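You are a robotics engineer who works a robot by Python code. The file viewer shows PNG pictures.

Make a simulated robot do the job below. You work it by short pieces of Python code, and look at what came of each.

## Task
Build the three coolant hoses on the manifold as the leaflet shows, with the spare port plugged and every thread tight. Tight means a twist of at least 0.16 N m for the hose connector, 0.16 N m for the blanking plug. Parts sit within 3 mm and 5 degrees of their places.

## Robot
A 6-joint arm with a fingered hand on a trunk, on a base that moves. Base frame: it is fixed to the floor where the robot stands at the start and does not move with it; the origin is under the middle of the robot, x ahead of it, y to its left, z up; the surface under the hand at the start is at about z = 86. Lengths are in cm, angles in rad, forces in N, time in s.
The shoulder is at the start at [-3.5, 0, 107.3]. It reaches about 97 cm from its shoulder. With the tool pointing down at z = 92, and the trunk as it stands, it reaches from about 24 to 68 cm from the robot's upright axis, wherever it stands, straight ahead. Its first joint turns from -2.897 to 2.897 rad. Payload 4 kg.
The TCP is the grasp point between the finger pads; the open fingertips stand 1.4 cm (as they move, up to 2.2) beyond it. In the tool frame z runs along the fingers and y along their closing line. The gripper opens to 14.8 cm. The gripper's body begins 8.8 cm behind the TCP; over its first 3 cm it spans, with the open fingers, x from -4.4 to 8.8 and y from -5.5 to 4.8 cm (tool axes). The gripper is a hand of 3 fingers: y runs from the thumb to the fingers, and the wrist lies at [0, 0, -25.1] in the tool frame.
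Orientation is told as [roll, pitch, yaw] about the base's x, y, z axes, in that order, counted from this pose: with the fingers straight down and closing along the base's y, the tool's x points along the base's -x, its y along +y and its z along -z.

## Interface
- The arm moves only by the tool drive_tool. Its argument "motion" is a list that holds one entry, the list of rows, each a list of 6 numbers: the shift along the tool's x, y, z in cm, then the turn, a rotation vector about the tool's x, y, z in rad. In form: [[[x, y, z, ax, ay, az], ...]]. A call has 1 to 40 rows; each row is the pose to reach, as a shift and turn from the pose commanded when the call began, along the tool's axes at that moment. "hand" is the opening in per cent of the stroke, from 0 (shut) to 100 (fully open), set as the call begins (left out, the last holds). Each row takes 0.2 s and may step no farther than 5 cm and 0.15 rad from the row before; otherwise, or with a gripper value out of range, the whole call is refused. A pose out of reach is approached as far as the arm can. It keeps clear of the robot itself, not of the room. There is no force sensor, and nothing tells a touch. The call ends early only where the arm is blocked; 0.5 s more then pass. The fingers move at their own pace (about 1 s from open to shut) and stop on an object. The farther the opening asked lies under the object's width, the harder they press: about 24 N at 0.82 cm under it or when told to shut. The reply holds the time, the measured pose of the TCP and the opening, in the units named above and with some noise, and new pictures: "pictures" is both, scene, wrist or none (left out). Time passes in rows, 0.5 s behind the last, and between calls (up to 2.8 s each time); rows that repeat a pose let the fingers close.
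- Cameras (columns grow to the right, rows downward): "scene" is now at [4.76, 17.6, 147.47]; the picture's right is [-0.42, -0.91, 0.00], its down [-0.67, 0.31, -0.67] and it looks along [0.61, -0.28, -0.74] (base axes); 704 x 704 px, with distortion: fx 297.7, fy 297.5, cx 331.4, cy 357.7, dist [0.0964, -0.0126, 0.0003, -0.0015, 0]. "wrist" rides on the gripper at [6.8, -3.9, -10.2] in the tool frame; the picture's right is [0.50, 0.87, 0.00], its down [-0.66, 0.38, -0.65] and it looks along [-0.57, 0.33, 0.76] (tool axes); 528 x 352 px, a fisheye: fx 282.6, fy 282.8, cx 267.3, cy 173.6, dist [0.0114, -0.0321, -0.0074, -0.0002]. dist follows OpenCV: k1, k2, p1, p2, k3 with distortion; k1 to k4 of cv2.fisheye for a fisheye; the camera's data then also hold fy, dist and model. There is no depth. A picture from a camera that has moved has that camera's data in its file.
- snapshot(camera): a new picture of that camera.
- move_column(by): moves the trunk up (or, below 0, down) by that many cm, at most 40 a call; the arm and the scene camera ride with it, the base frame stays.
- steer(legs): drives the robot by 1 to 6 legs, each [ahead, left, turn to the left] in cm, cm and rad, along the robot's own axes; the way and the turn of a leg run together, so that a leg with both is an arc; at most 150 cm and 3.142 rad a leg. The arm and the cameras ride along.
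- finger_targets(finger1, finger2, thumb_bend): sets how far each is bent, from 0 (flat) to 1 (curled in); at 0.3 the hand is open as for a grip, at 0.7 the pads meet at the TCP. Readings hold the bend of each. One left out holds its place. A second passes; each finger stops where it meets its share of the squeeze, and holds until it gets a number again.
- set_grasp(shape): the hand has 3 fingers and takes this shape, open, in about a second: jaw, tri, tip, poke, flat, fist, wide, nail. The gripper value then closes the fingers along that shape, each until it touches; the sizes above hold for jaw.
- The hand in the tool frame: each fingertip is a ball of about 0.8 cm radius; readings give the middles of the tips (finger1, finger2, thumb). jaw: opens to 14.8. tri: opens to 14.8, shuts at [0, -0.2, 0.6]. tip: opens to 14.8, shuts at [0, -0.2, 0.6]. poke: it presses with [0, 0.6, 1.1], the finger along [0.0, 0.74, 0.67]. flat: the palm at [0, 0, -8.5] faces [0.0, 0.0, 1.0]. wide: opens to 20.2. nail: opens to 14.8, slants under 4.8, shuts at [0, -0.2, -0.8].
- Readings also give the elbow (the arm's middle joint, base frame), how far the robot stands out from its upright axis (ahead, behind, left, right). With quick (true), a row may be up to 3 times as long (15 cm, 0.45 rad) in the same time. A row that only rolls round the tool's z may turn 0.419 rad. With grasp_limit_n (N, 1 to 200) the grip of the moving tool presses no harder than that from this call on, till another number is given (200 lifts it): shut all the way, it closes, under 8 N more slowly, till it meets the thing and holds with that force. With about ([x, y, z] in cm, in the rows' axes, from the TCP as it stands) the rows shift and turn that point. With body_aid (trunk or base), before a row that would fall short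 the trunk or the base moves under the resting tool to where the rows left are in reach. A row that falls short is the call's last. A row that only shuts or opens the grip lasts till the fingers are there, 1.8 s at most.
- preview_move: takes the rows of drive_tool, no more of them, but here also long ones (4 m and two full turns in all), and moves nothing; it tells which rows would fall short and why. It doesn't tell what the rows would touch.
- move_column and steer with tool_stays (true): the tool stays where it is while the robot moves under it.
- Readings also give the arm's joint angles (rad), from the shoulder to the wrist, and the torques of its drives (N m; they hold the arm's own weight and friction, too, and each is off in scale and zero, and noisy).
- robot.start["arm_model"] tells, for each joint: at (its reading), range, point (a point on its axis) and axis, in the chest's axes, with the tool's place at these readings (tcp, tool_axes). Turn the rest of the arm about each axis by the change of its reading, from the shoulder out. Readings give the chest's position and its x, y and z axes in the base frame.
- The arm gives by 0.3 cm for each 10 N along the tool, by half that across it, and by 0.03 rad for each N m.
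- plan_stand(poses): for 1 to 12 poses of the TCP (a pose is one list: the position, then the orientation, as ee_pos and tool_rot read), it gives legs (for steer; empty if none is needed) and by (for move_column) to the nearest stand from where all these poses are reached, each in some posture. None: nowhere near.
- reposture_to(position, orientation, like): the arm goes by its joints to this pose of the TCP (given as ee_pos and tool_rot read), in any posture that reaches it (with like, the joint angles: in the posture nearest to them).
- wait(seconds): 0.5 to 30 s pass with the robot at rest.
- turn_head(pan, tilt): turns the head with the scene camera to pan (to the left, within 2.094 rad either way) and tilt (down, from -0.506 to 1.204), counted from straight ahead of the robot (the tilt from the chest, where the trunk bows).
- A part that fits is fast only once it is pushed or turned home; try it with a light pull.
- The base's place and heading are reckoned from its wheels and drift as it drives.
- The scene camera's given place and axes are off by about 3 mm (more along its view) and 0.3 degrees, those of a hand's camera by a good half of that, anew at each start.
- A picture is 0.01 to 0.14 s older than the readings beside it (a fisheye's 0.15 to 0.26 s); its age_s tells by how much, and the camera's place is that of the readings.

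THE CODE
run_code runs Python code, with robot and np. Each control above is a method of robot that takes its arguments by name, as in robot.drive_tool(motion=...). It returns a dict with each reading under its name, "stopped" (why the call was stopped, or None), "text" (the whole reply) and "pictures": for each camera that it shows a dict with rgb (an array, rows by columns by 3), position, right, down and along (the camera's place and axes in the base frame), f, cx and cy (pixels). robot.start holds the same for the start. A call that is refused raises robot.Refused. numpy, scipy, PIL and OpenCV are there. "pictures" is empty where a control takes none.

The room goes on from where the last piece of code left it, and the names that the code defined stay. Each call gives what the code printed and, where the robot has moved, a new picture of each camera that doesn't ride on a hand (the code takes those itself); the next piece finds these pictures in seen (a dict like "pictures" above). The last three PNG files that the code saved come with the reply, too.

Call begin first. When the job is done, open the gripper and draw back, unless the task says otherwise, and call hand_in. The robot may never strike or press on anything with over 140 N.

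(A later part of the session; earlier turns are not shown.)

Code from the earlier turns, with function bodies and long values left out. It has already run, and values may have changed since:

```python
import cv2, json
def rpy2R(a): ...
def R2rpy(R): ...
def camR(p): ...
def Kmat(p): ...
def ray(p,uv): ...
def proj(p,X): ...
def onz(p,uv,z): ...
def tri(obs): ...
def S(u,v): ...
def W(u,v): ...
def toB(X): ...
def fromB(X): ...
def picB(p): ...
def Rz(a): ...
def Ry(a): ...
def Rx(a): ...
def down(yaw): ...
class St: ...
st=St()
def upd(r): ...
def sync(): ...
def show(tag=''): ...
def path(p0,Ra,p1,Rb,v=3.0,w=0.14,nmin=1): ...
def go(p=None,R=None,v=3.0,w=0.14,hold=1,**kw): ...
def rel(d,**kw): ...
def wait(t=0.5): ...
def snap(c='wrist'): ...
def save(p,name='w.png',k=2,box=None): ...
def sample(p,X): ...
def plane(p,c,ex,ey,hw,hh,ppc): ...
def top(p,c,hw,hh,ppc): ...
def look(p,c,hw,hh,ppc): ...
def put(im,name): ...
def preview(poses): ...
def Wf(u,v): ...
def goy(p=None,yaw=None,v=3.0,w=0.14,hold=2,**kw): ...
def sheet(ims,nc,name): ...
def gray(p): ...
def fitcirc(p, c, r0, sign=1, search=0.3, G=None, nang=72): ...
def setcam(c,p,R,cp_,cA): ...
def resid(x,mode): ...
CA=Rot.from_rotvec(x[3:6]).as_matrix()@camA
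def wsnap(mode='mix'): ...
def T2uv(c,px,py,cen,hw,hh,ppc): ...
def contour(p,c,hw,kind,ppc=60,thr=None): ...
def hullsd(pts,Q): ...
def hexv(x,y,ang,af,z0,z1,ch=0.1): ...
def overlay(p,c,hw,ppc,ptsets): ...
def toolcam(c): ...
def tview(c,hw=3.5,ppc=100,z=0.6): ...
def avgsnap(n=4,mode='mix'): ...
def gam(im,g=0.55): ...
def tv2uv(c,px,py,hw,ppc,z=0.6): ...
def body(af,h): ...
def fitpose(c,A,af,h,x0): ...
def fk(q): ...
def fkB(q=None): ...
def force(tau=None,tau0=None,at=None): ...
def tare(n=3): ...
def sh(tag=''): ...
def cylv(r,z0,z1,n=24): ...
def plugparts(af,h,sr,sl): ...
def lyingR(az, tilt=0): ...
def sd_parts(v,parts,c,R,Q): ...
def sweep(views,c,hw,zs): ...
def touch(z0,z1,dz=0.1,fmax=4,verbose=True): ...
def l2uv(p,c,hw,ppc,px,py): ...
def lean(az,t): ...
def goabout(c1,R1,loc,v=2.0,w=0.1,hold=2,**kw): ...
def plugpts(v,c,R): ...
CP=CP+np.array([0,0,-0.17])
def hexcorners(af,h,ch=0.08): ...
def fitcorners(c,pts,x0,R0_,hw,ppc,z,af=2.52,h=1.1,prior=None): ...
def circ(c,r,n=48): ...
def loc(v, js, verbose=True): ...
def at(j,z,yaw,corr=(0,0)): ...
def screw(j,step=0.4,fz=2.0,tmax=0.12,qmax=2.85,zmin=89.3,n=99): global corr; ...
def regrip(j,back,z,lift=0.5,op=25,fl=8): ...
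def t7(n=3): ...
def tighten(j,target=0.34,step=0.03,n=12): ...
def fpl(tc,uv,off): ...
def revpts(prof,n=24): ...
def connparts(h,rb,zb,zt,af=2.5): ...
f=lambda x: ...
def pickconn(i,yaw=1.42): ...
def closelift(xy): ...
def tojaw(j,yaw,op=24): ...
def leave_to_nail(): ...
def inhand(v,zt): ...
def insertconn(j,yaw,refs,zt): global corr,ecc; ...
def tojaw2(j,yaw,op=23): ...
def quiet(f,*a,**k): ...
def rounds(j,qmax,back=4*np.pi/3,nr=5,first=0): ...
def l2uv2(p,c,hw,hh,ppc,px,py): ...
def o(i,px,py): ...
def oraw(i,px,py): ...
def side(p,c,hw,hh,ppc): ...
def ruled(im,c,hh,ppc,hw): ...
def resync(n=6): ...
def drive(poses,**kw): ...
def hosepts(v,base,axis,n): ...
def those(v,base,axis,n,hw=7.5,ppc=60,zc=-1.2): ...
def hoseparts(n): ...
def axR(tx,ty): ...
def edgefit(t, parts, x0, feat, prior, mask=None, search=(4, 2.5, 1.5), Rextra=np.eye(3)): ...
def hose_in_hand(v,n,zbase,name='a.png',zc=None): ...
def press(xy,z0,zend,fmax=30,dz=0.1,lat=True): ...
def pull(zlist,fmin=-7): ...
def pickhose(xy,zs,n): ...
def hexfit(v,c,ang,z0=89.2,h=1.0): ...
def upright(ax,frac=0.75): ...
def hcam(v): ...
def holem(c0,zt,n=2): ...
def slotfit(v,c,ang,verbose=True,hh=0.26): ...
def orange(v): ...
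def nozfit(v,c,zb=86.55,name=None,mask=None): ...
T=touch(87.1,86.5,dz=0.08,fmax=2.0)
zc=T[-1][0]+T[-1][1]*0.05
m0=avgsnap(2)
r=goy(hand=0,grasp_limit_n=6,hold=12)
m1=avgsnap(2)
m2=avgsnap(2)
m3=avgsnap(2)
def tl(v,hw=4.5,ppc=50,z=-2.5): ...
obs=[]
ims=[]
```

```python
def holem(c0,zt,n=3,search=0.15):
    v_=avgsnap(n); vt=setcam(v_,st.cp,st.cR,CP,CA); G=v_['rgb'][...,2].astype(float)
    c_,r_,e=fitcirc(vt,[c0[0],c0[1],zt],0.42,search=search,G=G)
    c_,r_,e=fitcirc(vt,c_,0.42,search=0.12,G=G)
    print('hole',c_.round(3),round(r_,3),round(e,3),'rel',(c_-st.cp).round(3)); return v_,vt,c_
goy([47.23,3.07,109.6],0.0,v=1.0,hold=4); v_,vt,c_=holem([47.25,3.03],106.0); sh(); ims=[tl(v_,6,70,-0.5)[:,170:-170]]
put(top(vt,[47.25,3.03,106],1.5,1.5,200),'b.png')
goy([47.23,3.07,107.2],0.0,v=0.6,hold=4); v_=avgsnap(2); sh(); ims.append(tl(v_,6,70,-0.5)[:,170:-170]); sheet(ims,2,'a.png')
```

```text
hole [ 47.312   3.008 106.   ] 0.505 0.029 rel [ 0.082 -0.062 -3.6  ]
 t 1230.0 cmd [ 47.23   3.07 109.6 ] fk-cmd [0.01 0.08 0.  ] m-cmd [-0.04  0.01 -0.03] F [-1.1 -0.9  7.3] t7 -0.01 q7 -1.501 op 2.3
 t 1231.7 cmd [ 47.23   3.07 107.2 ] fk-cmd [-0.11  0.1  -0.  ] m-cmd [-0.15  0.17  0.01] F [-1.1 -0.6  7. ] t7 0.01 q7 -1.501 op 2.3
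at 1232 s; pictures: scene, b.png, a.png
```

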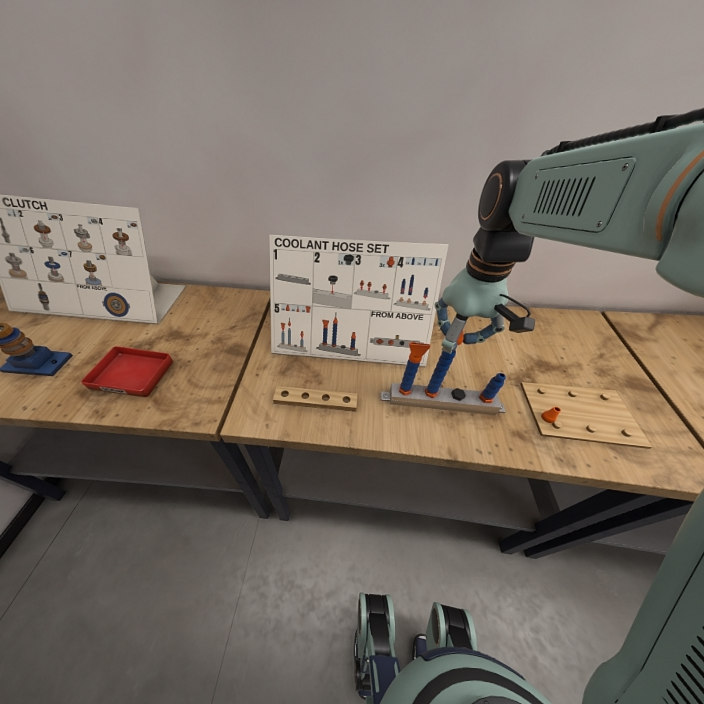

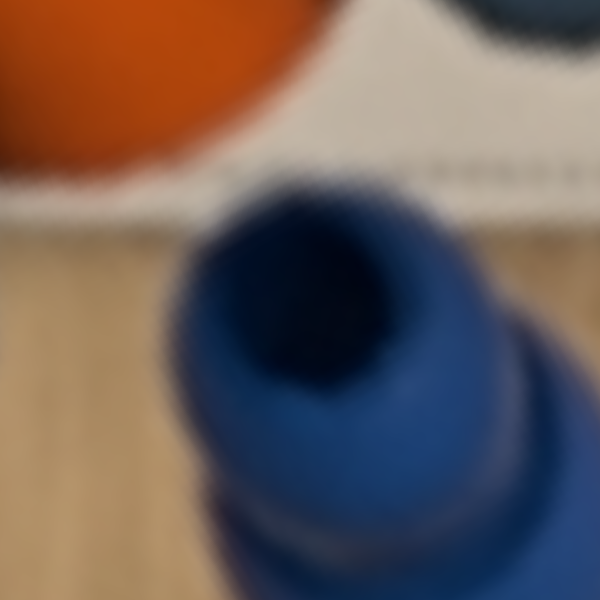

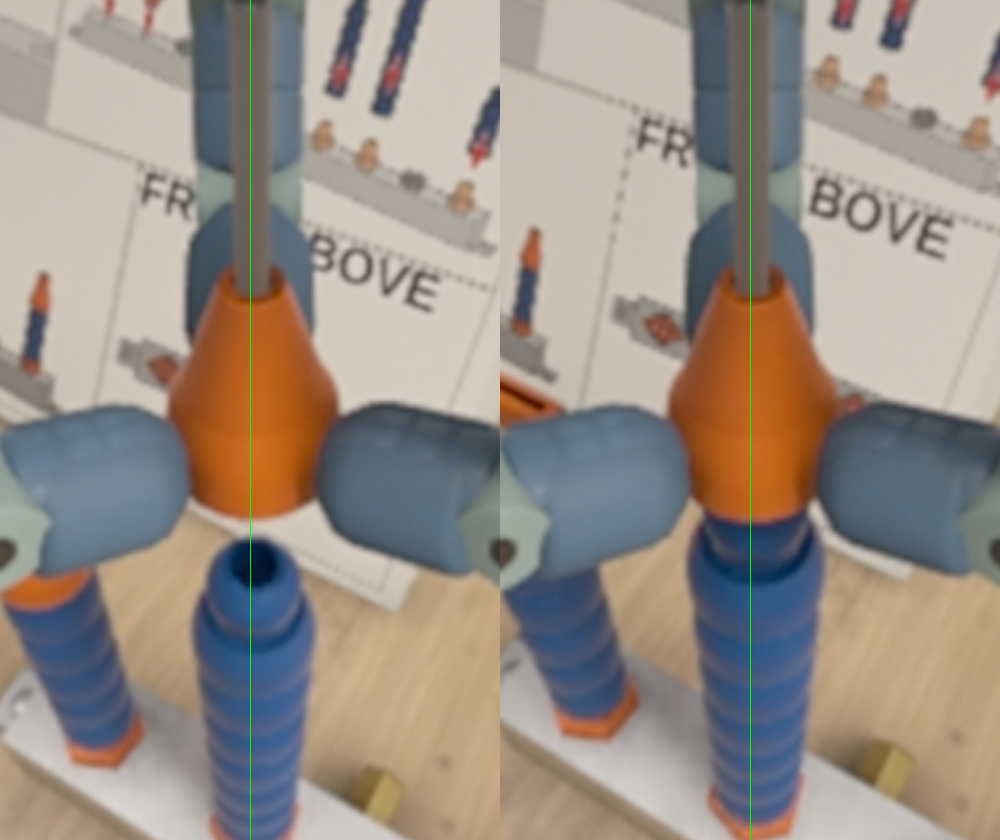

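```python
goy([47.28,3.04,106.7],0.0,v=0.3,hold=2); tare(2)
T=press([47.28,3.04],106.7,105.2,fmax=3,dz=0.13)
wait(0.5); v_=avgsnap(2); sh(); ims=[tl(m0,5,80,-2.0)[:,200:-200],tl(v_,5,80,-2.0)[:,200:-200]]
r=goy(hand=0,grasp_limit_n=200,hold=7); sh(); print(r['fingertips'])
v_=avgsnap(2); ims.append(tl(v_,5,80,-2.0)[:,200:-200]); sheet(ims,3,'a.png')
```

```text
z 106.57 fkz 106.71 mz 106.53 dxy [-0.05  0.14] F [ 0.  -0.   0.7] op 2.29 tipz [-0.92, -0.93, -0.95]
z 106.44 fkz 106.54 mz 106.42 dxy [-0.02  0.1 ] F [-0.3 -0.   0.9] op 2.29 tipz [-0.92, -0.93, -0.95]
z 106.31 fkz 106.39 mz 106.30 dxy [-0.1  0.1] F [ 0.3 -0.  -0.1] op 2.29 tipz [-0.92, -0.93, -0.95]
z 106.18 fkz 106.29 mz 106.13 dxy [0.  0.1] F [ 0.1  0.2 -0.3] op 2.36 tipz [-0.92, -0.93, -0.95]
z 106.05 fkz 106.06 mz 106.14 dxy [-0.02  0.1 ] F [-0.1 -0.1  0.6] op 2.36 tipz [-0.92, -0.93, -0.99]
z 105.92 fkz 106.02 mz 105.94 dxy [-0.    0.11] F [-0.1 -0.2  0.3] op 2.36 tipz [-0.92, -0.93, -0.99]
z 105.79 fkz 105.89 mz 105.89 dxy [-0.01  0.1 ] F [0.4 0.2 0.1] op 2.4 tipz [-0.95, -0.93, -0.94]
z 105.66 fkz 105.69 mz 105.69 dxy [-0.02  0.11] F [0.3 0.3 2.4] op 2.36 tipz [-0.91, -0.93, -0.94]
z 105.53 fkz 105.63 mz 105.57 dxy [-0.06  0.1 ] F [-0.1  0.2  3.7] op 2.3 tipz [-0.91, -0.93, -0.94]
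 t 1239.1 cmd [ 47.28   3.04 105.53] fk-cmd [-0.06  0.1   0.1 ] m-cmd [-0.1   0.16  0.04] F [-0.1  0.2  3.5] t7 -0.02 q7 -1.503 op 2.3
 t 1240.8 cmd [ 47.28   3.04 105.53] fk-cmd [-0.08  0.1   0.03] m-cmd [-0.03  0.12  0.06] F [-0.1  0.6  2.2] t7 0.03 q7 -1.503 op 2.23
[[1.48, 0.76, -0.88], [-1.58, 0.71, -0.89], [0.01, -1.93, -1.0]]
at 1241 s; pictures: scene, a.png
```

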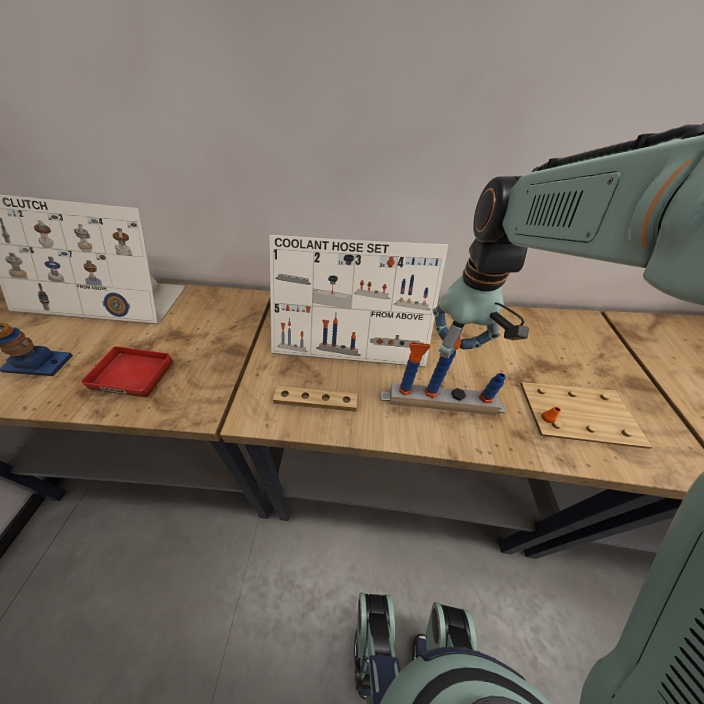

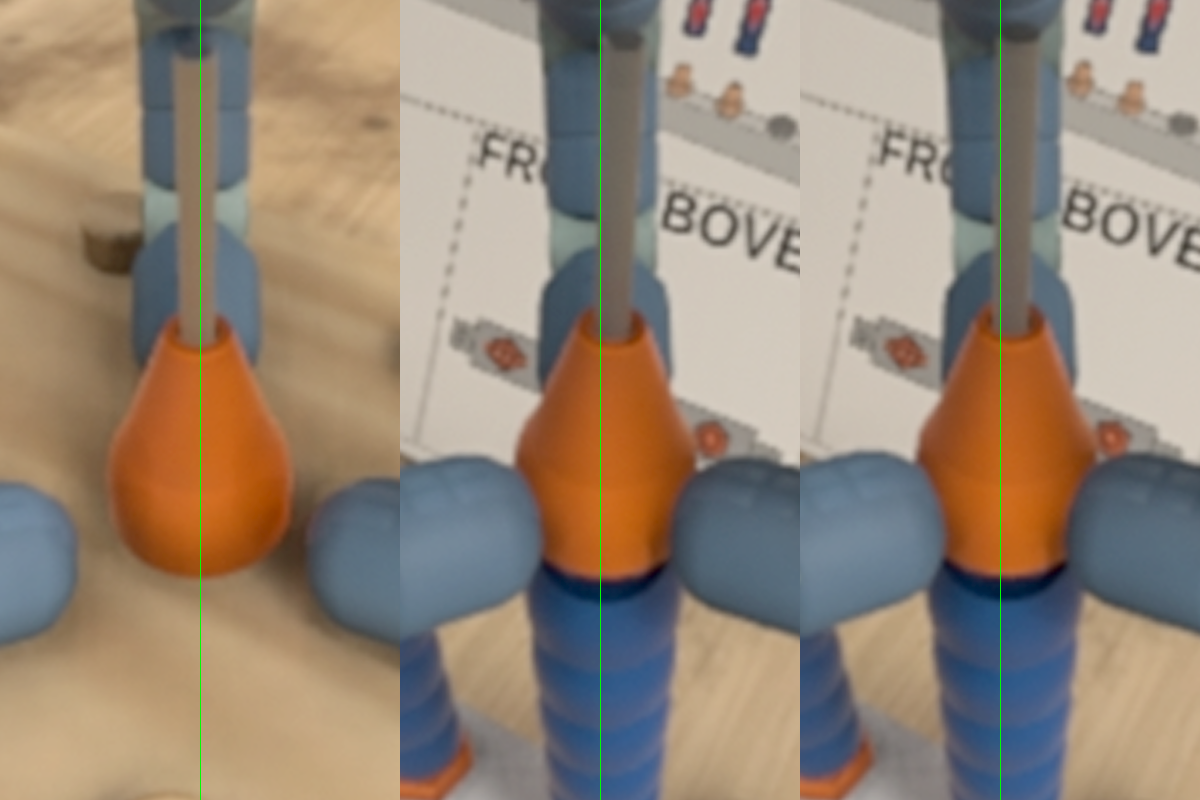

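```python
ims=[]; z=st.cp[2]
for k in range(5):
    T=press(st.cp[:2],z,z-0.39,fmax=22,dz=0.1); z=st.cp[2]
    wait(0.5); v_=avgsnap(1); ims.append(tl(v_,5,70,-2.0)[:,210:-210])
    if T[-1][2]>22: break
sheet(ims,len(ims),'a.png')
```

```text
z 105.43 fkz 105.57 mz 105.59 dxy [-0.08  0.1 ] F [0.  0.4 2.9] op 2.23 tipz [-0.88, -0.89, -1.0]
z 105.33 fkz 105.57 mz 105.57 dxy [-0.03  0.11] F [0.1 0.2 4.8] op 2.23 tipz [-0.88, -0.89, -1.0]
z 105.23 fkz 105.54 mz 105.47 dxy [-0.02  0.11] F [0.  1.7 6.3] op 2.23 tipz [-0.88, -0.89, -1.0]
z 105.13 fkz 105.54 mz 105.46 dxy [-0.02  0.1 ] F [-0.   0.8  7.1] op 2.23 tipz [-0.88, -0.89, -1.0]
z 105.03 fkz 105.48 mz 105.42 dxy [-0.07  0.09] F [0.1 0.3 9.6] op 2.24 tipz [-0.88, -1.01, -1.0]
z 104.93 fkz 105.49 mz 105.29 dxy [0.03 0.1 ] F [ 0.2  0.1 10.5] op 2.24 tipz [-0.88, -1.01, -1.0]
z 104.83 fkz 105.37 mz 105.26 dxy [-0.04  0.1 ] F [-0.3  0.1 11.7] op 2.28 tipz [-0.88, -1.01, -1.0]
z 104.73 fkz 105.38 mz 105.21 dxy [0.04 0.1 ] F [-0.   0.1 13.4] op 2.26 tipz [-0.88, -0.94, -1.0]
z 104.63 fkz 105.32 mz 105.17 dxy [-0.03  0.1 ] F [ 0.3  0.  13.1] op 2.28 tipz [-0.88, -0.94, -1.0]
z 104.53 fkz 105.32 mz 105.15 dxy [0.02 0.1 ] F [ 0.2  0.1 15.7] op 2.29 tipz [-0.88, -0.94, -1.0]
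z 104.43 fkz 105.17 mz 104.92 dxy [0.08 0.11] F [-0.1  0.2 12.9] op 2.29 tipz [-0.88, -1.05, -1.0]
z 104.33 fkz 105.00 mz 104.77 dxy [0.03 0.11] F [ 0.2  0.1 13.4] op 2.3 tipz [-0.88, -1.05, -1.0]
z 104.23 fkz 104.84 mz 104.73 dxy [0.05 0.11] F [ 0.4  0.1 12.6] op 2.3 tipz [-0.88, -1.05, -1.0]
z 104.13 fkz 104.83 mz 104.72 dxy [-0.    0.11] F [ 2.5  0.4 14.4] op 2.3 tipz [-0.88, -1.05, -1.0]
z 104.03 fkz 104.78 mz 104.71 dxy [0.01 0.11] F [ 1.3  0.3 16.1] op 2.3 tipz [-0.88, -1.05, -1.0]
z 103.93 fkz 104.79 mz 104.68 dxy [0.04 0.11] F [ 0.5  0.1 18.7] op 2.32 tipz [-0.99, -1.05, -1.0]
z 103.83 fkz 104.76 mz 104.73 dxy [0.05 0.11] F [ 0.1 -0.1 22.4] op 2.35 tipz [-0.99, -1.05, -1.0]
at 1253 s; pictures: scene, a.png
```

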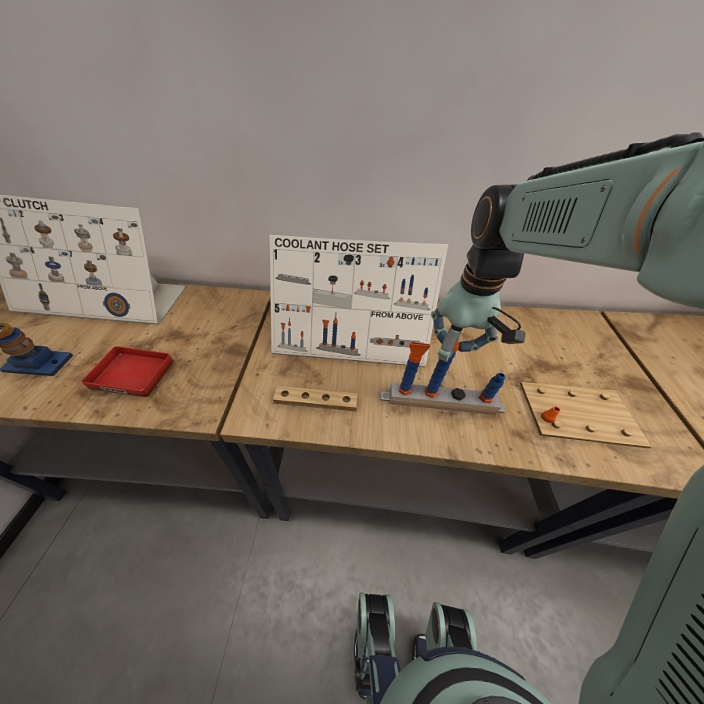

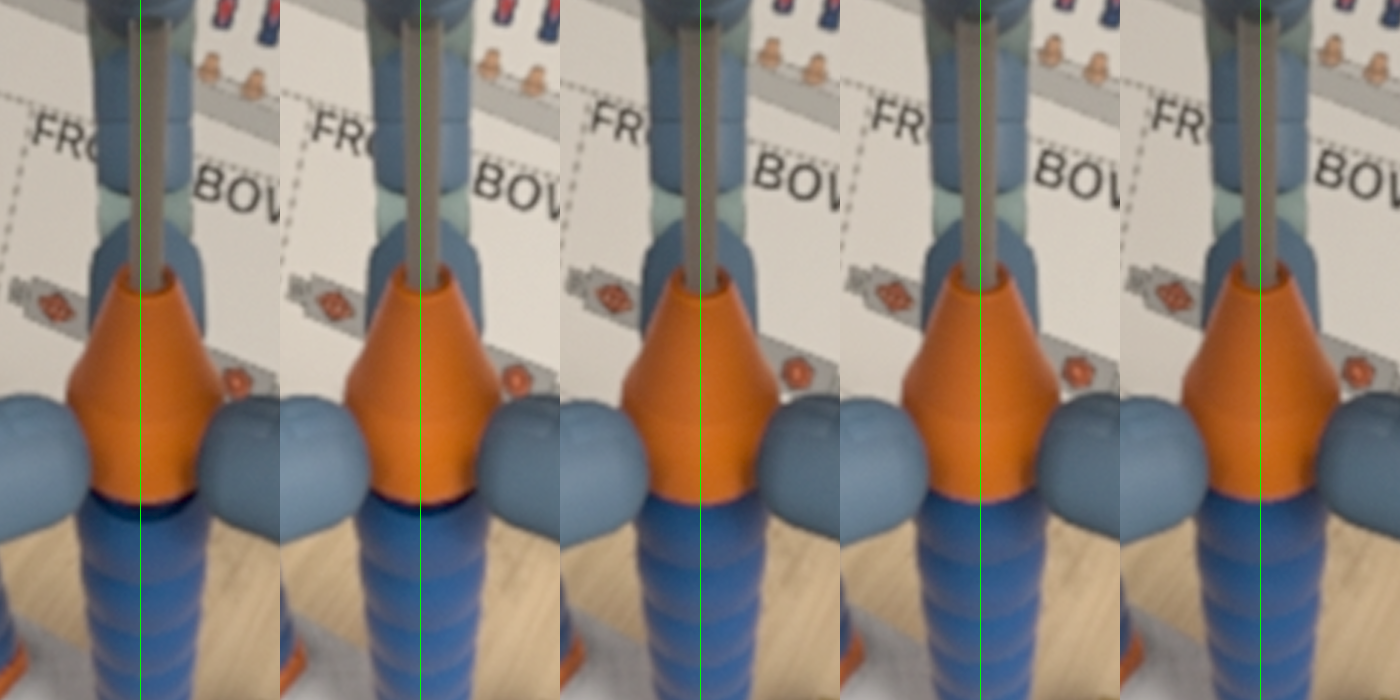

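```python
goy([*st.cp[:2],104.8],v=0.2,hold=2); sh()
pull(np.arange(104.9,105.9,0.1),fmin=-7)
wait(0.5); v_=avgsnap(1); ims=[tl(v_,5,70,-2.0)[:,210:-210]]
goy([*st.cp[:2],104.85],v=0.2,hold=3); sh()
goy(hand=22,hold=4); r=goy(hand=33,hold=5); sh()
v_=avgsnap(2); ims.append(tl(v_,5,70,-2.0)[:,210:-210])
goy([*st.cp[:2],116],v=1.2,hold=4); v_=avgsnap(2)
sheet(ims,len(ims),'a.png'); put(cv2.resize(gam(v_['rgb'],0.7),None,fx=2,fy=2,interpolation=cv2.INTER_CUBIC),'b.png')
```

```text
t 1254.2 cmd [ 47.3    3.05 104.8 ] fk-cmd [-0.07  0.15  0.1 ] m-cmd [ 0.    0.13 -0.08] F [ 0.3 -0.9 -0. ] t7 0.07 q7 -1.503 op 2.26
z 104.90 fkz 104.89 mz 104.74 dxy [-0.09  0.1 ] F [-0.3 -0.6 -2.1] op 2.22
z 105.00 fkz 104.95 mz 104.76 dxy [-0.02  0.11] F [-0.2 -0.4 -5. ] op 2.2
z 105.10 fkz 105.01 mz 104.87 dxy [0.   0.11] F [-0.9 -0.4 -7.7] op 2.13
 t 1257.3 cmd [ 47.3    3.05 104.85] fk-cmd [-0.02  0.11  0.12] m-cmd [-0.11  0.06  0.01] F [ 0.2 -0.2 -0.4] t7 0.08 q7 -1.503 op 2.15
 t 1260.7 cmd [ 47.3    3.05 104.85] fk-cmd [-0.07  0.1   0.12] m-cmd [-0.11  0.06  0.02] F [ 0.3 -0.  -0.3] t7 -0.01 q7 -1.501 op 4.87
at 1264 s; pictures: scene, a.png, b.png
```

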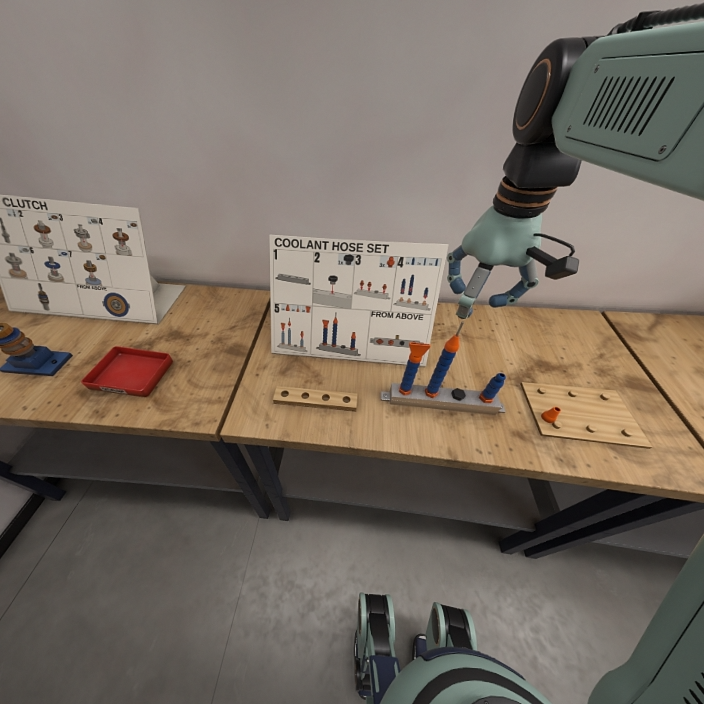

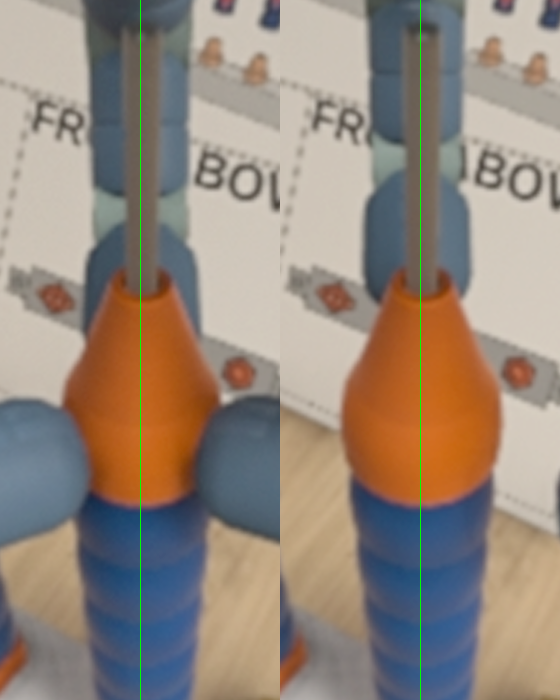

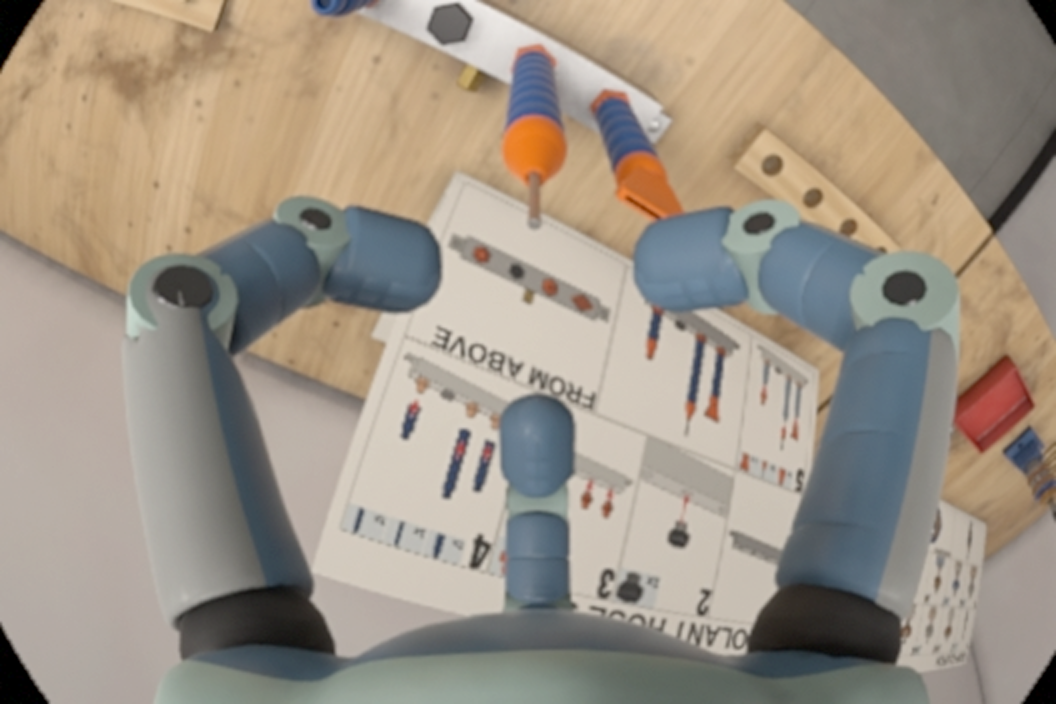

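```python
goy([45.35,-22.47,116],0.0,hold=0,hand=26)
goy([45.35,-22.47,95],0.0,v=2.5,hold=4); sh()
v_=avgsnap(3); nozfit(v_,[45.35,-22.47])
vt=setcam(v_,st.cp,st.cR,CP,CA); print(fitcirc(vt,[45.35,-22.47,90.43],0.45,search=0.25,G=v_['rgb'][...,0].astype(float)))
goy([45.35,-22.47,91.5],0.0,v=1,hold=4); sh()
v_=avgsnap(3); nozfit(v_,[45.35,-22.47],name='b.png')
vt=setcam(v_,st.cp,st.cR,CP,CA); print(fitcirc(vt,[45.35,-22.47,90.43],0.45,search=0.25,G=v_['rgb'][...,0].astype(float)))
put(cv2.resize(gam(v_['rgb'],0.7),None,fx=2,fy=2,interpolation=cv2.INTER_CUBIC),'a.png')
```

```text
t 1268.5 cmd [ 45.35 -22.47  95.  ] fk-cmd [-0.07  0.13  0.15] m-cmd [-0.13  0.16  0.11] F [ 0.6  0.3 -3. ] t7 -0.03 q7 -2.077 op 3.85
socket [ 45.402 -22.491  86.55 ] rel [ 0.052 -0.021 -8.45 ] 0.53 43
(array([ 45.356, -22.489,  90.43 ]), np.float64(0.4693396178521281), np.float64(0.0051865603660508405))
 t 1270.2 cmd [ 45.35 -22.47  91.5 ] fk-cmd [-0.2   0.06  0.09] m-cmd [-0.06  0.05  0.17] F [ 0.8  0.2 -3.1] t7 0.02 q7 -2.082 op 3.85
socket [ 45.396 -22.459  86.55 ] rel [ 0.046  0.011 -4.95 ] 0.43 38
(array([ 45.383, -22.449,  90.43 ]), np.float64(0.4688876006322193), np.float64(0.004208028114873324))
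at 1270 s; pictures: scene, b.png, a.png
```

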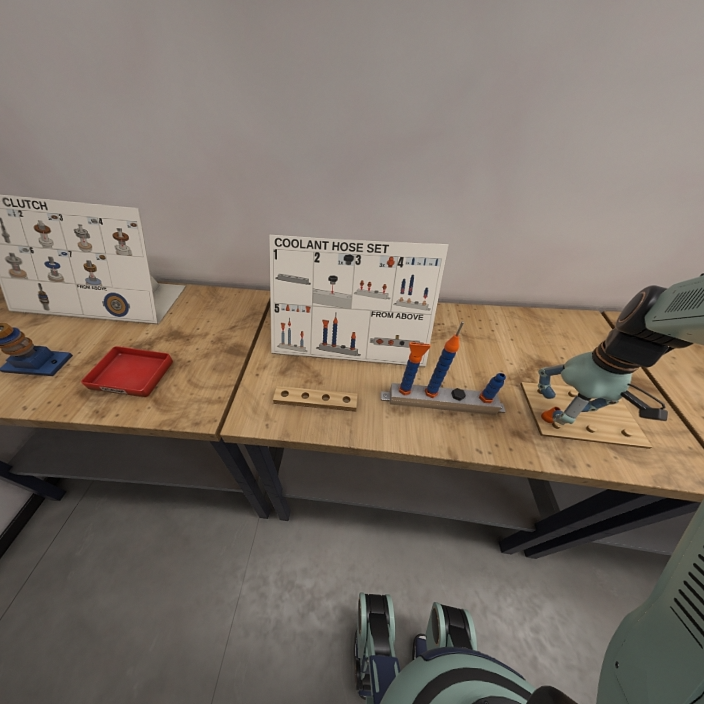

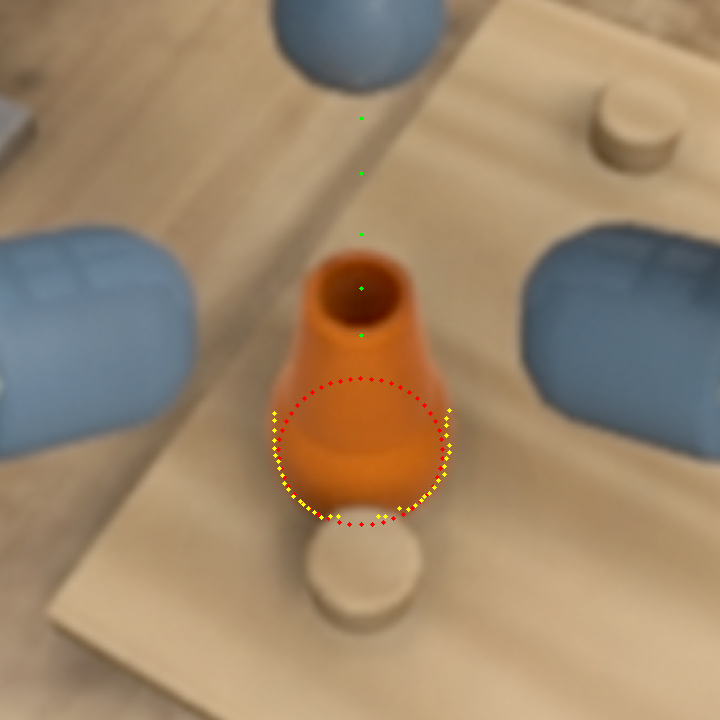

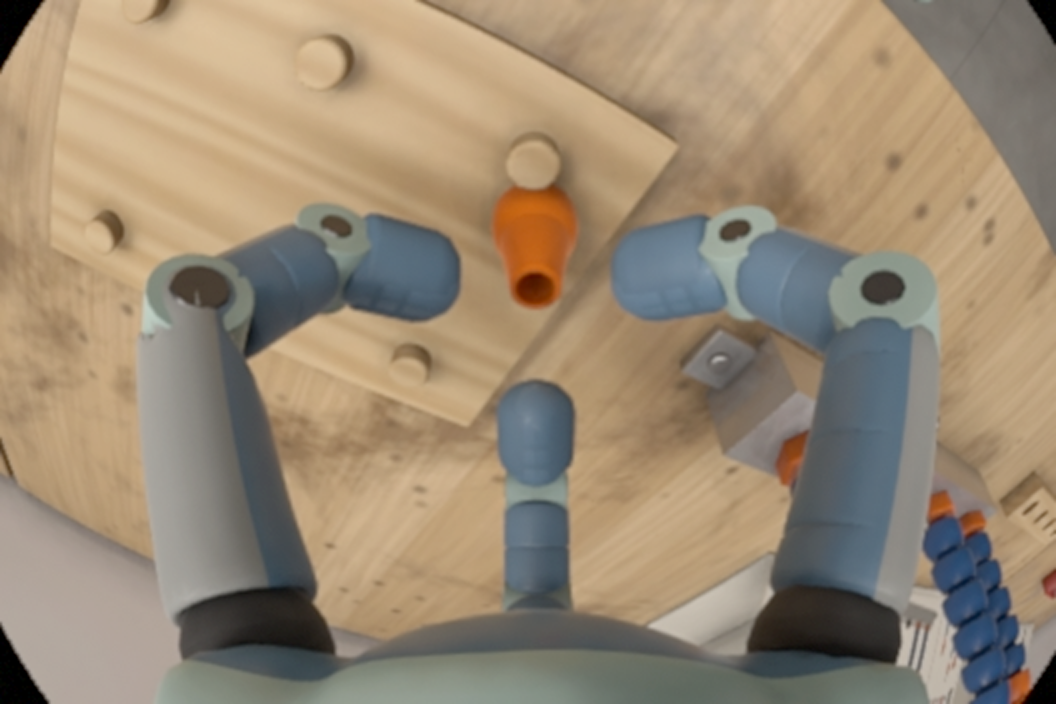

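```python
goy([45.36,-22.48,87.9],0.0,v=0.6,hold=2)
T=touch(87.6,86.5,dz=0.12,fmax=1.8)
zc=T[-1][0]+T[-1][1]*0.05; print(zc)
goy([45.36,-22.48,max(zc+0.13,86.84)],0.0,hold=4); sh()
m0=avgsnap(2); vt=setcam(m0,st.cp,st.cR,CP,CA); print(fitcirc(vt,[45.35,-22.47,90.43],0.45,search=0.25,G=m0['rgb'][...,0].astype(float)))
put(tl(m0,4,100,-1),'a.png')
```

```text
87.48 [-0.1  0.1  0.3] 87.59 87.42
   87.36 [-0.2 -0.2  0. ] 87.43 87.58
   87.24 [ 0.1 -0.1  0.1] 87.38 87.29
   87.12 [0.1 0.1 0. ] 87.08 87.03
   87.0 [-0.2 -0.   0.5] 86.97 87.02
   86.88 [-0.1 -0.1  0.4] 86.92 86.81
   86.76 [ 0.5 -0.1  0.9] 86.93 86.77
   86.64 [0.3 0.1 2.9] 86.93 86.79
86.78556120882851
 t 1279.3 cmd [ 45.36 -22.48  86.92] fk-cmd [-0.    0.04  0.22] m-cmd [-0.04  0.05  0.06] F [ 0.1 -0.2 -0.4] t7 0.01 q7 -2.086 op 3.84
(array([ 45.252, -22.442,  90.43 ]), np.float64(0.4692878577061628), np.float64(0.009307517202046287))
at 1279 s; pictures: scene, a.png
```

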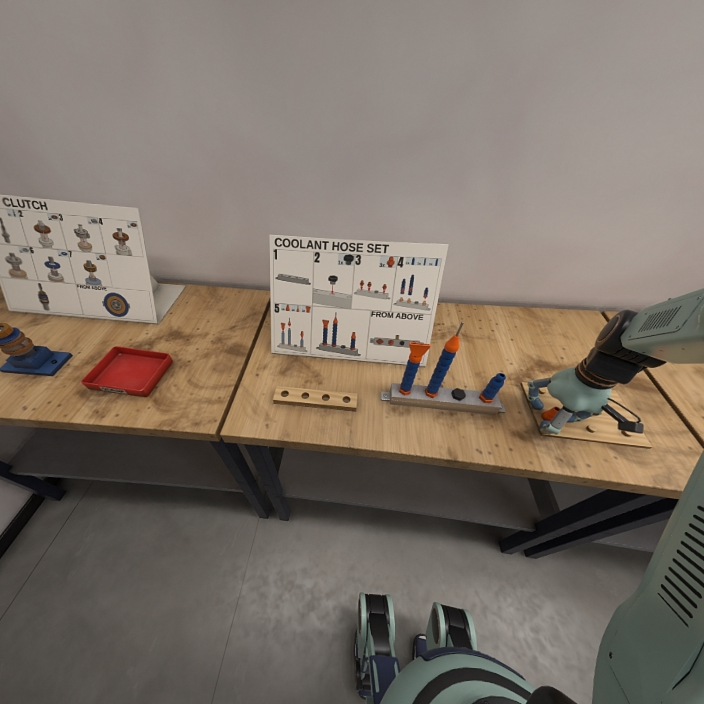

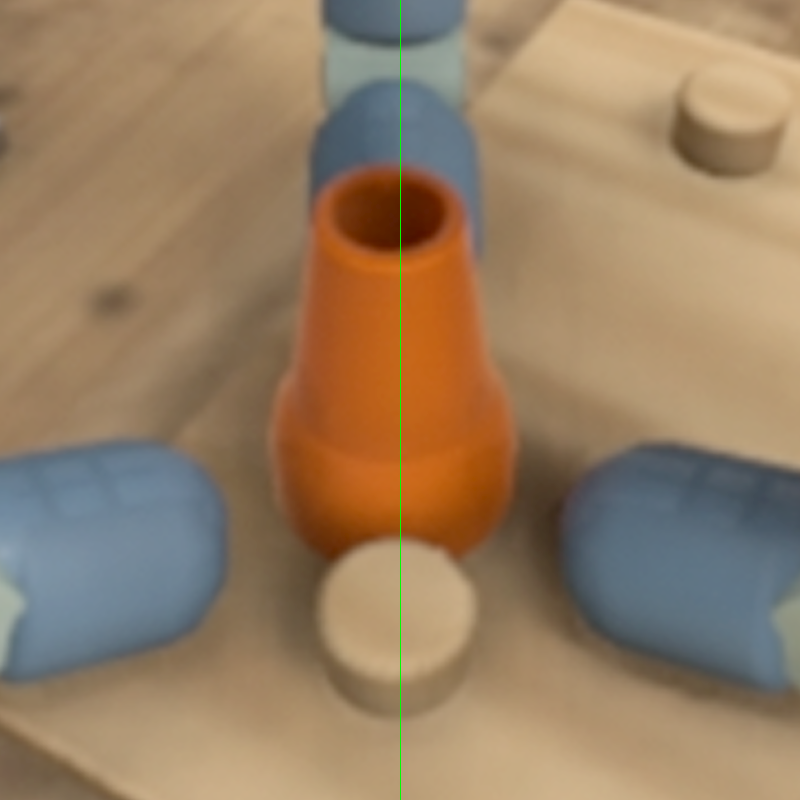

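```python
goy([45.32,-22.46,86.80],0.0,hold=3); sh()
r=goy(hand=0,grasp_limit_n=6,hold=12); sh(); print(r['fingertips'])
m1=avgsnap(2)
goy([45.32,-22.46,87.8],v=0.2,hold=4); sh(); m2=avgsnap(2)
wait(1.5); m3=avgsnap(2)
sheet([tl(k,3.5,70,-1)[:,70:-70] for k in (m0,m1,m2,m3)],4,'a.png')
def rtop(v):
    c_,r_,e=fitcirc(hcam(v),[0,0,3.55],0.47,search=0.3,G=v['rgb'][...,0].astype(float)); print('nozzle top in hand',c_.round(3),round(r_,3),round(e,3)); return c_
for k in (m0,m1,m2,m3): rtop(k)
```

```text
t 1280.2 cmd [ 45.32 -22.46  86.8 ] fk-cmd [-0.07  0.17  0.11] m-cmd [0.05 0.13 0.09] F [ 0.1 -0.1 -0. ] t7 0.0 q7 -2.084 op 3.84
 t 1283.8 cmd [ 45.32 -22.46  86.8 ] fk-cmd [-0.04  0.24  0.1 ] m-cmd [0.08 0.15 0.09] F [ 0.7  0.9 -0. ] t7 0.02 q7 -2.084 op 2.28
[[1.58, 0.9, -0.87], [-1.54, 0.82, -0.74], [-0.03, -2.09, -0.9]]
 t 1285.7 cmd [ 45.32 -22.46  87.8 ] fk-cmd [-0.06  0.01  0.2 ] m-cmd [-0.06  0.13  0.06] F [0.1 0.1 0.3] t7 -0.01 q7 -2.086 op 2.3
nozzle top in hand [-0.142  0.017  3.55 ] 0.467 0.009
nozzle top in hand [ 0.017 -0.083  3.55 ] 0.476 0.007
nozzle top in hand [-0.034 -0.133  3.55 ] 0.486 0.005
nozzle top in hand [-0.035 -0.133  3.55 ] 0.485 0.005
at 1287 s; pictures: scene, a.png
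```

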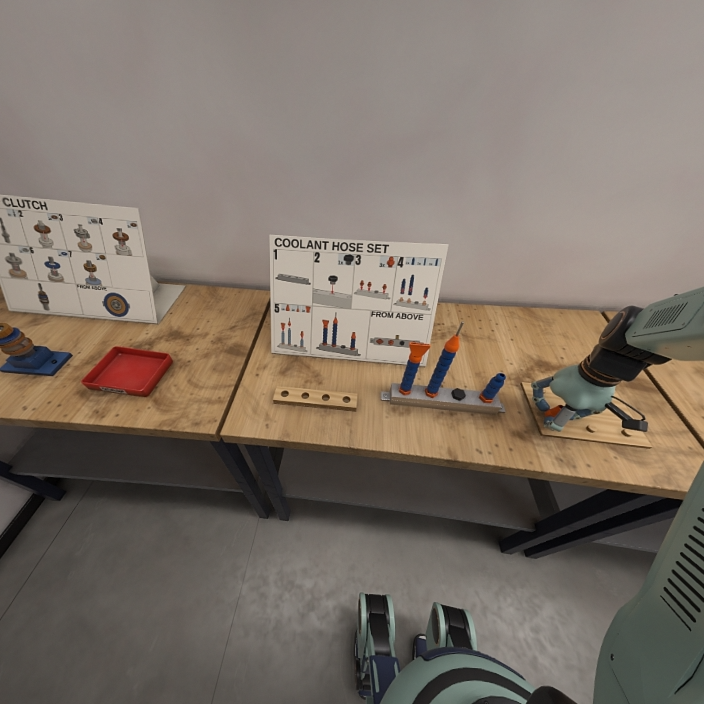

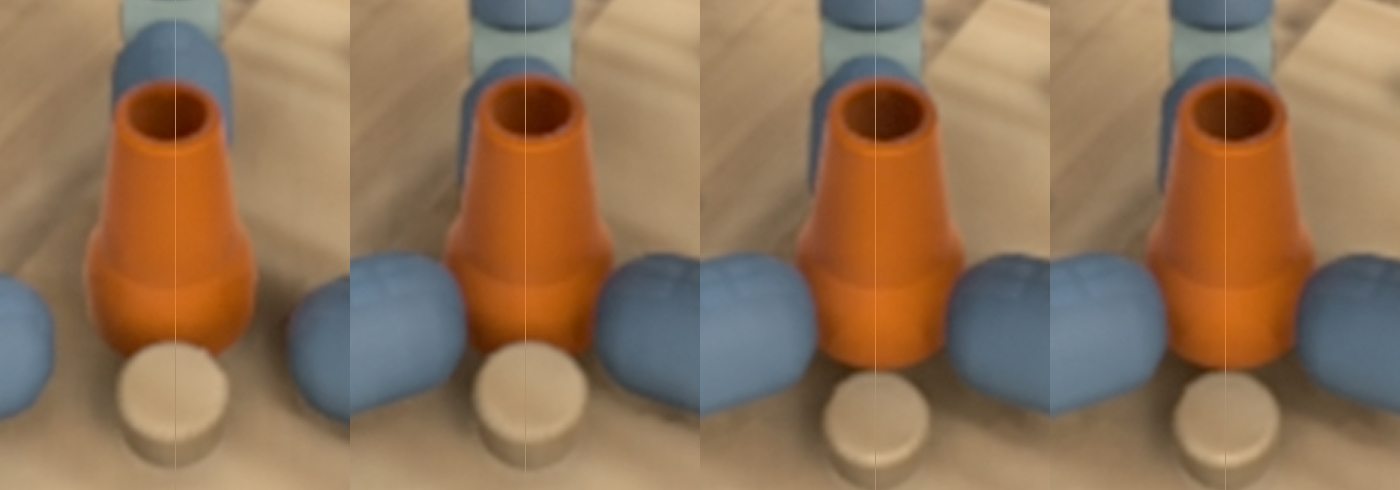

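```python
goy([45.32,-22.46,92],v=1.0,hold=0)
goy([45.32,-22.46,103],v=2.0,hold=1)
goy([47.25,-9.0,103],0.0,v=1.5,hold=2)
ims=[]
for z in (102.2,101.2):
    goy([47.25,-9.0,z],0.0,v=1.0,hold=4); v_,vt,c_=holem([47.25,-9.0],98.0); rtop(v_); sh(); ims.append(tl(v_,5,80,0.5)[:,200:-200])
put(top(vt,[47.25,-9.0,98],1.5,1.5,200),'b.png'); sheet(ims,2,'a.png')
```

```text
hole [47.172 -9.061 98.   ] 0.422 0.008 rel [-0.078 -0.061 -4.2  ]
nozzle top in hand [ 0.113 -0.135  3.55 ] 0.558 0.033
 t 1293.7 cmd [ 47.25  -9.   102.2 ] fk-cmd [-0.06  0.15  0.03] m-cmd [ 0.06  0.21 -0.11] F [-0.6 -0.2  2.1] t7 0.0 q7 -1.777 op 2.29
hole [47.21  -9.041 98.   ] 0.485 0.041 rel [-0.04  -0.041 -3.2  ]
nozzle top in hand [ 0.016 -0.117  3.55 ] 0.487 0.043
 t 1294.8 cmd [ 47.25  -9.   101.2 ] fk-cmd [-0.07  0.11  0.12] m-cmd [ 0.01  0.15 -0.08] F [-0.4 -0.2  1.9] t7 0.0 q7 -1.777 op 2.29
at 1295 s; pictures: scene, b.png, a.png
```

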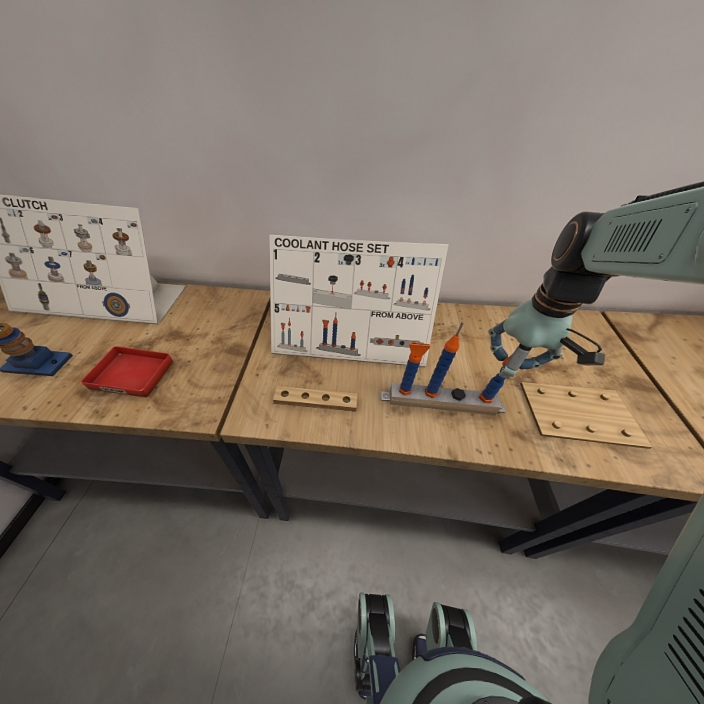

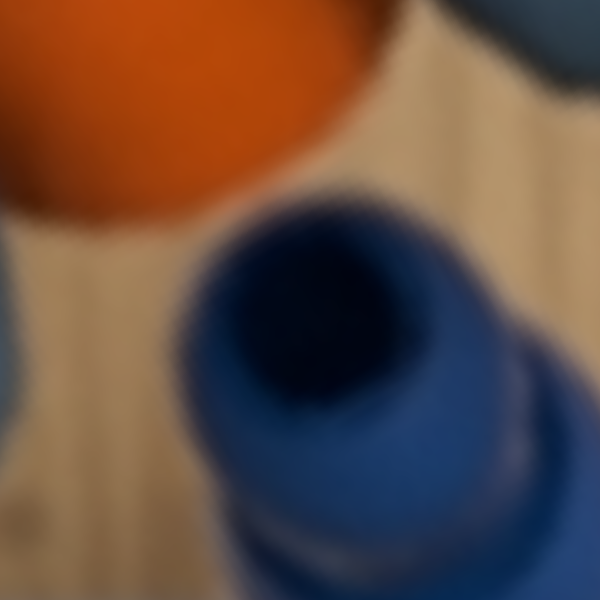

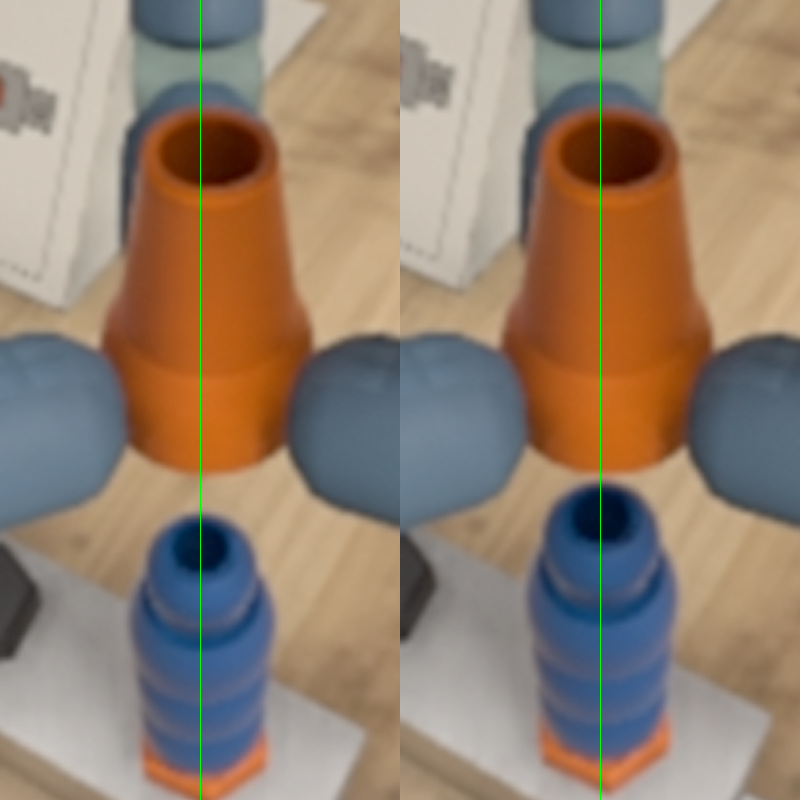

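```python
goy([47.2,-9.02,99.0],0.0,v=0.6,hold=1); goy([47.2,-9.02,98.6],0.0,v=0.2,hold=2); tare(2)
T=press([47.2,-9.02],98.6,97.2,fmax=3,dz=0.13)
wait(0.5); v_=avgsnap(2); sh(); ims=[tl(v_,4,90,-1.0)[:,160:-160]]
r=goy(hand=0,grasp_limit_n=200,hold=7); sh(); print(r['fingertips'])
v_=avgsnap(2); ims.append(tl(v_,4,90,-1.0)[:,160:-160]); sheet(ims,2,'a.png')
```

```text
z 98.47 fkz 98.62 mz 98.59 dxy [-0.11  0.07] F [-0.1 -0.   0.4] op 2.29 tipz [-0.87, -0.93, -0.9]
z 98.34 fkz 98.52 mz 98.50 dxy [-0.08  0.06] F [-0.1 -0.   0.3] op 2.29 tipz [-0.87, -0.93, -0.9]
z 98.21 fkz 98.26 mz 98.19 dxy [-0.11  0.05] F [-0.2  0.1  0.3] op 2.29 tipz [-0.87, -0.93, -0.9]
z 98.08 fkz 98.21 mz 98.03 dxy [-0.12  0.05] F [-0.  -0.1 -0.1] op 2.29 tipz [-0.87, -0.93, -0.9]
z 97.95 fkz 98.04 mz 97.88 dxy [-0.12  0.04] F [-0.2  0.   0.1] op 2.29 tipz [-0.87, -0.93, -0.9]
z 97.82 fkz 97.96 mz 97.71 dxy [0.01 0.12] F [-0.3  1.7 -0.1] op 2.29 tipz [-0.87, -0.93, -0.9]
z 97.69 fkz 97.79 mz 97.66 dxy [-0.02  0.1 ] F [-0.3  1.2  2.1] op 2.31 tipz [-0.87, -0.87, -0.9]
z 97.56 fkz 97.79 mz 97.62 dxy [-0.01  0.14] F [-0.   2.5  2.4] op 2.3 tipz [-0.87, -0.87, -0.92]
z 97.43 fkz 97.66 mz 97.67 dxy [0.04 0.17] F [0.2 1.9 2.7] op 2.34 tipz [-0.87, -0.87, -0.92]
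z 97.30 fkz 97.61 mz 97.61 dxy [0.03 0.15] F [0.2 1.3 4.4] op 2.37 tipz [-0.87, -0.87, -0.92]
 t 1303.5 cmd [47.2  -8.97 97.3 ] fk-cmd [0.03 0.15 0.31] m-cmd [0.02 0.13 0.31] F [-0.1  1.4  4.9] t7 -0.01 q7 -1.778 op 2.37
 t 1305.3 cmd [47.2  -8.97 97.3 ] fk-cmd [0.01 0.15 0.19] m-cmd [-0.02  0.07  0.05] F [-0.1  1.2  2.7] t7 -0.03 q7 -1.778 op 2.26
[[1.58, 0.9, -0.87], [-1.35, 0.69, -1.02], [0.03, -1.89, -1.01]]
at 1305 s; pictures: scene, a.png
```

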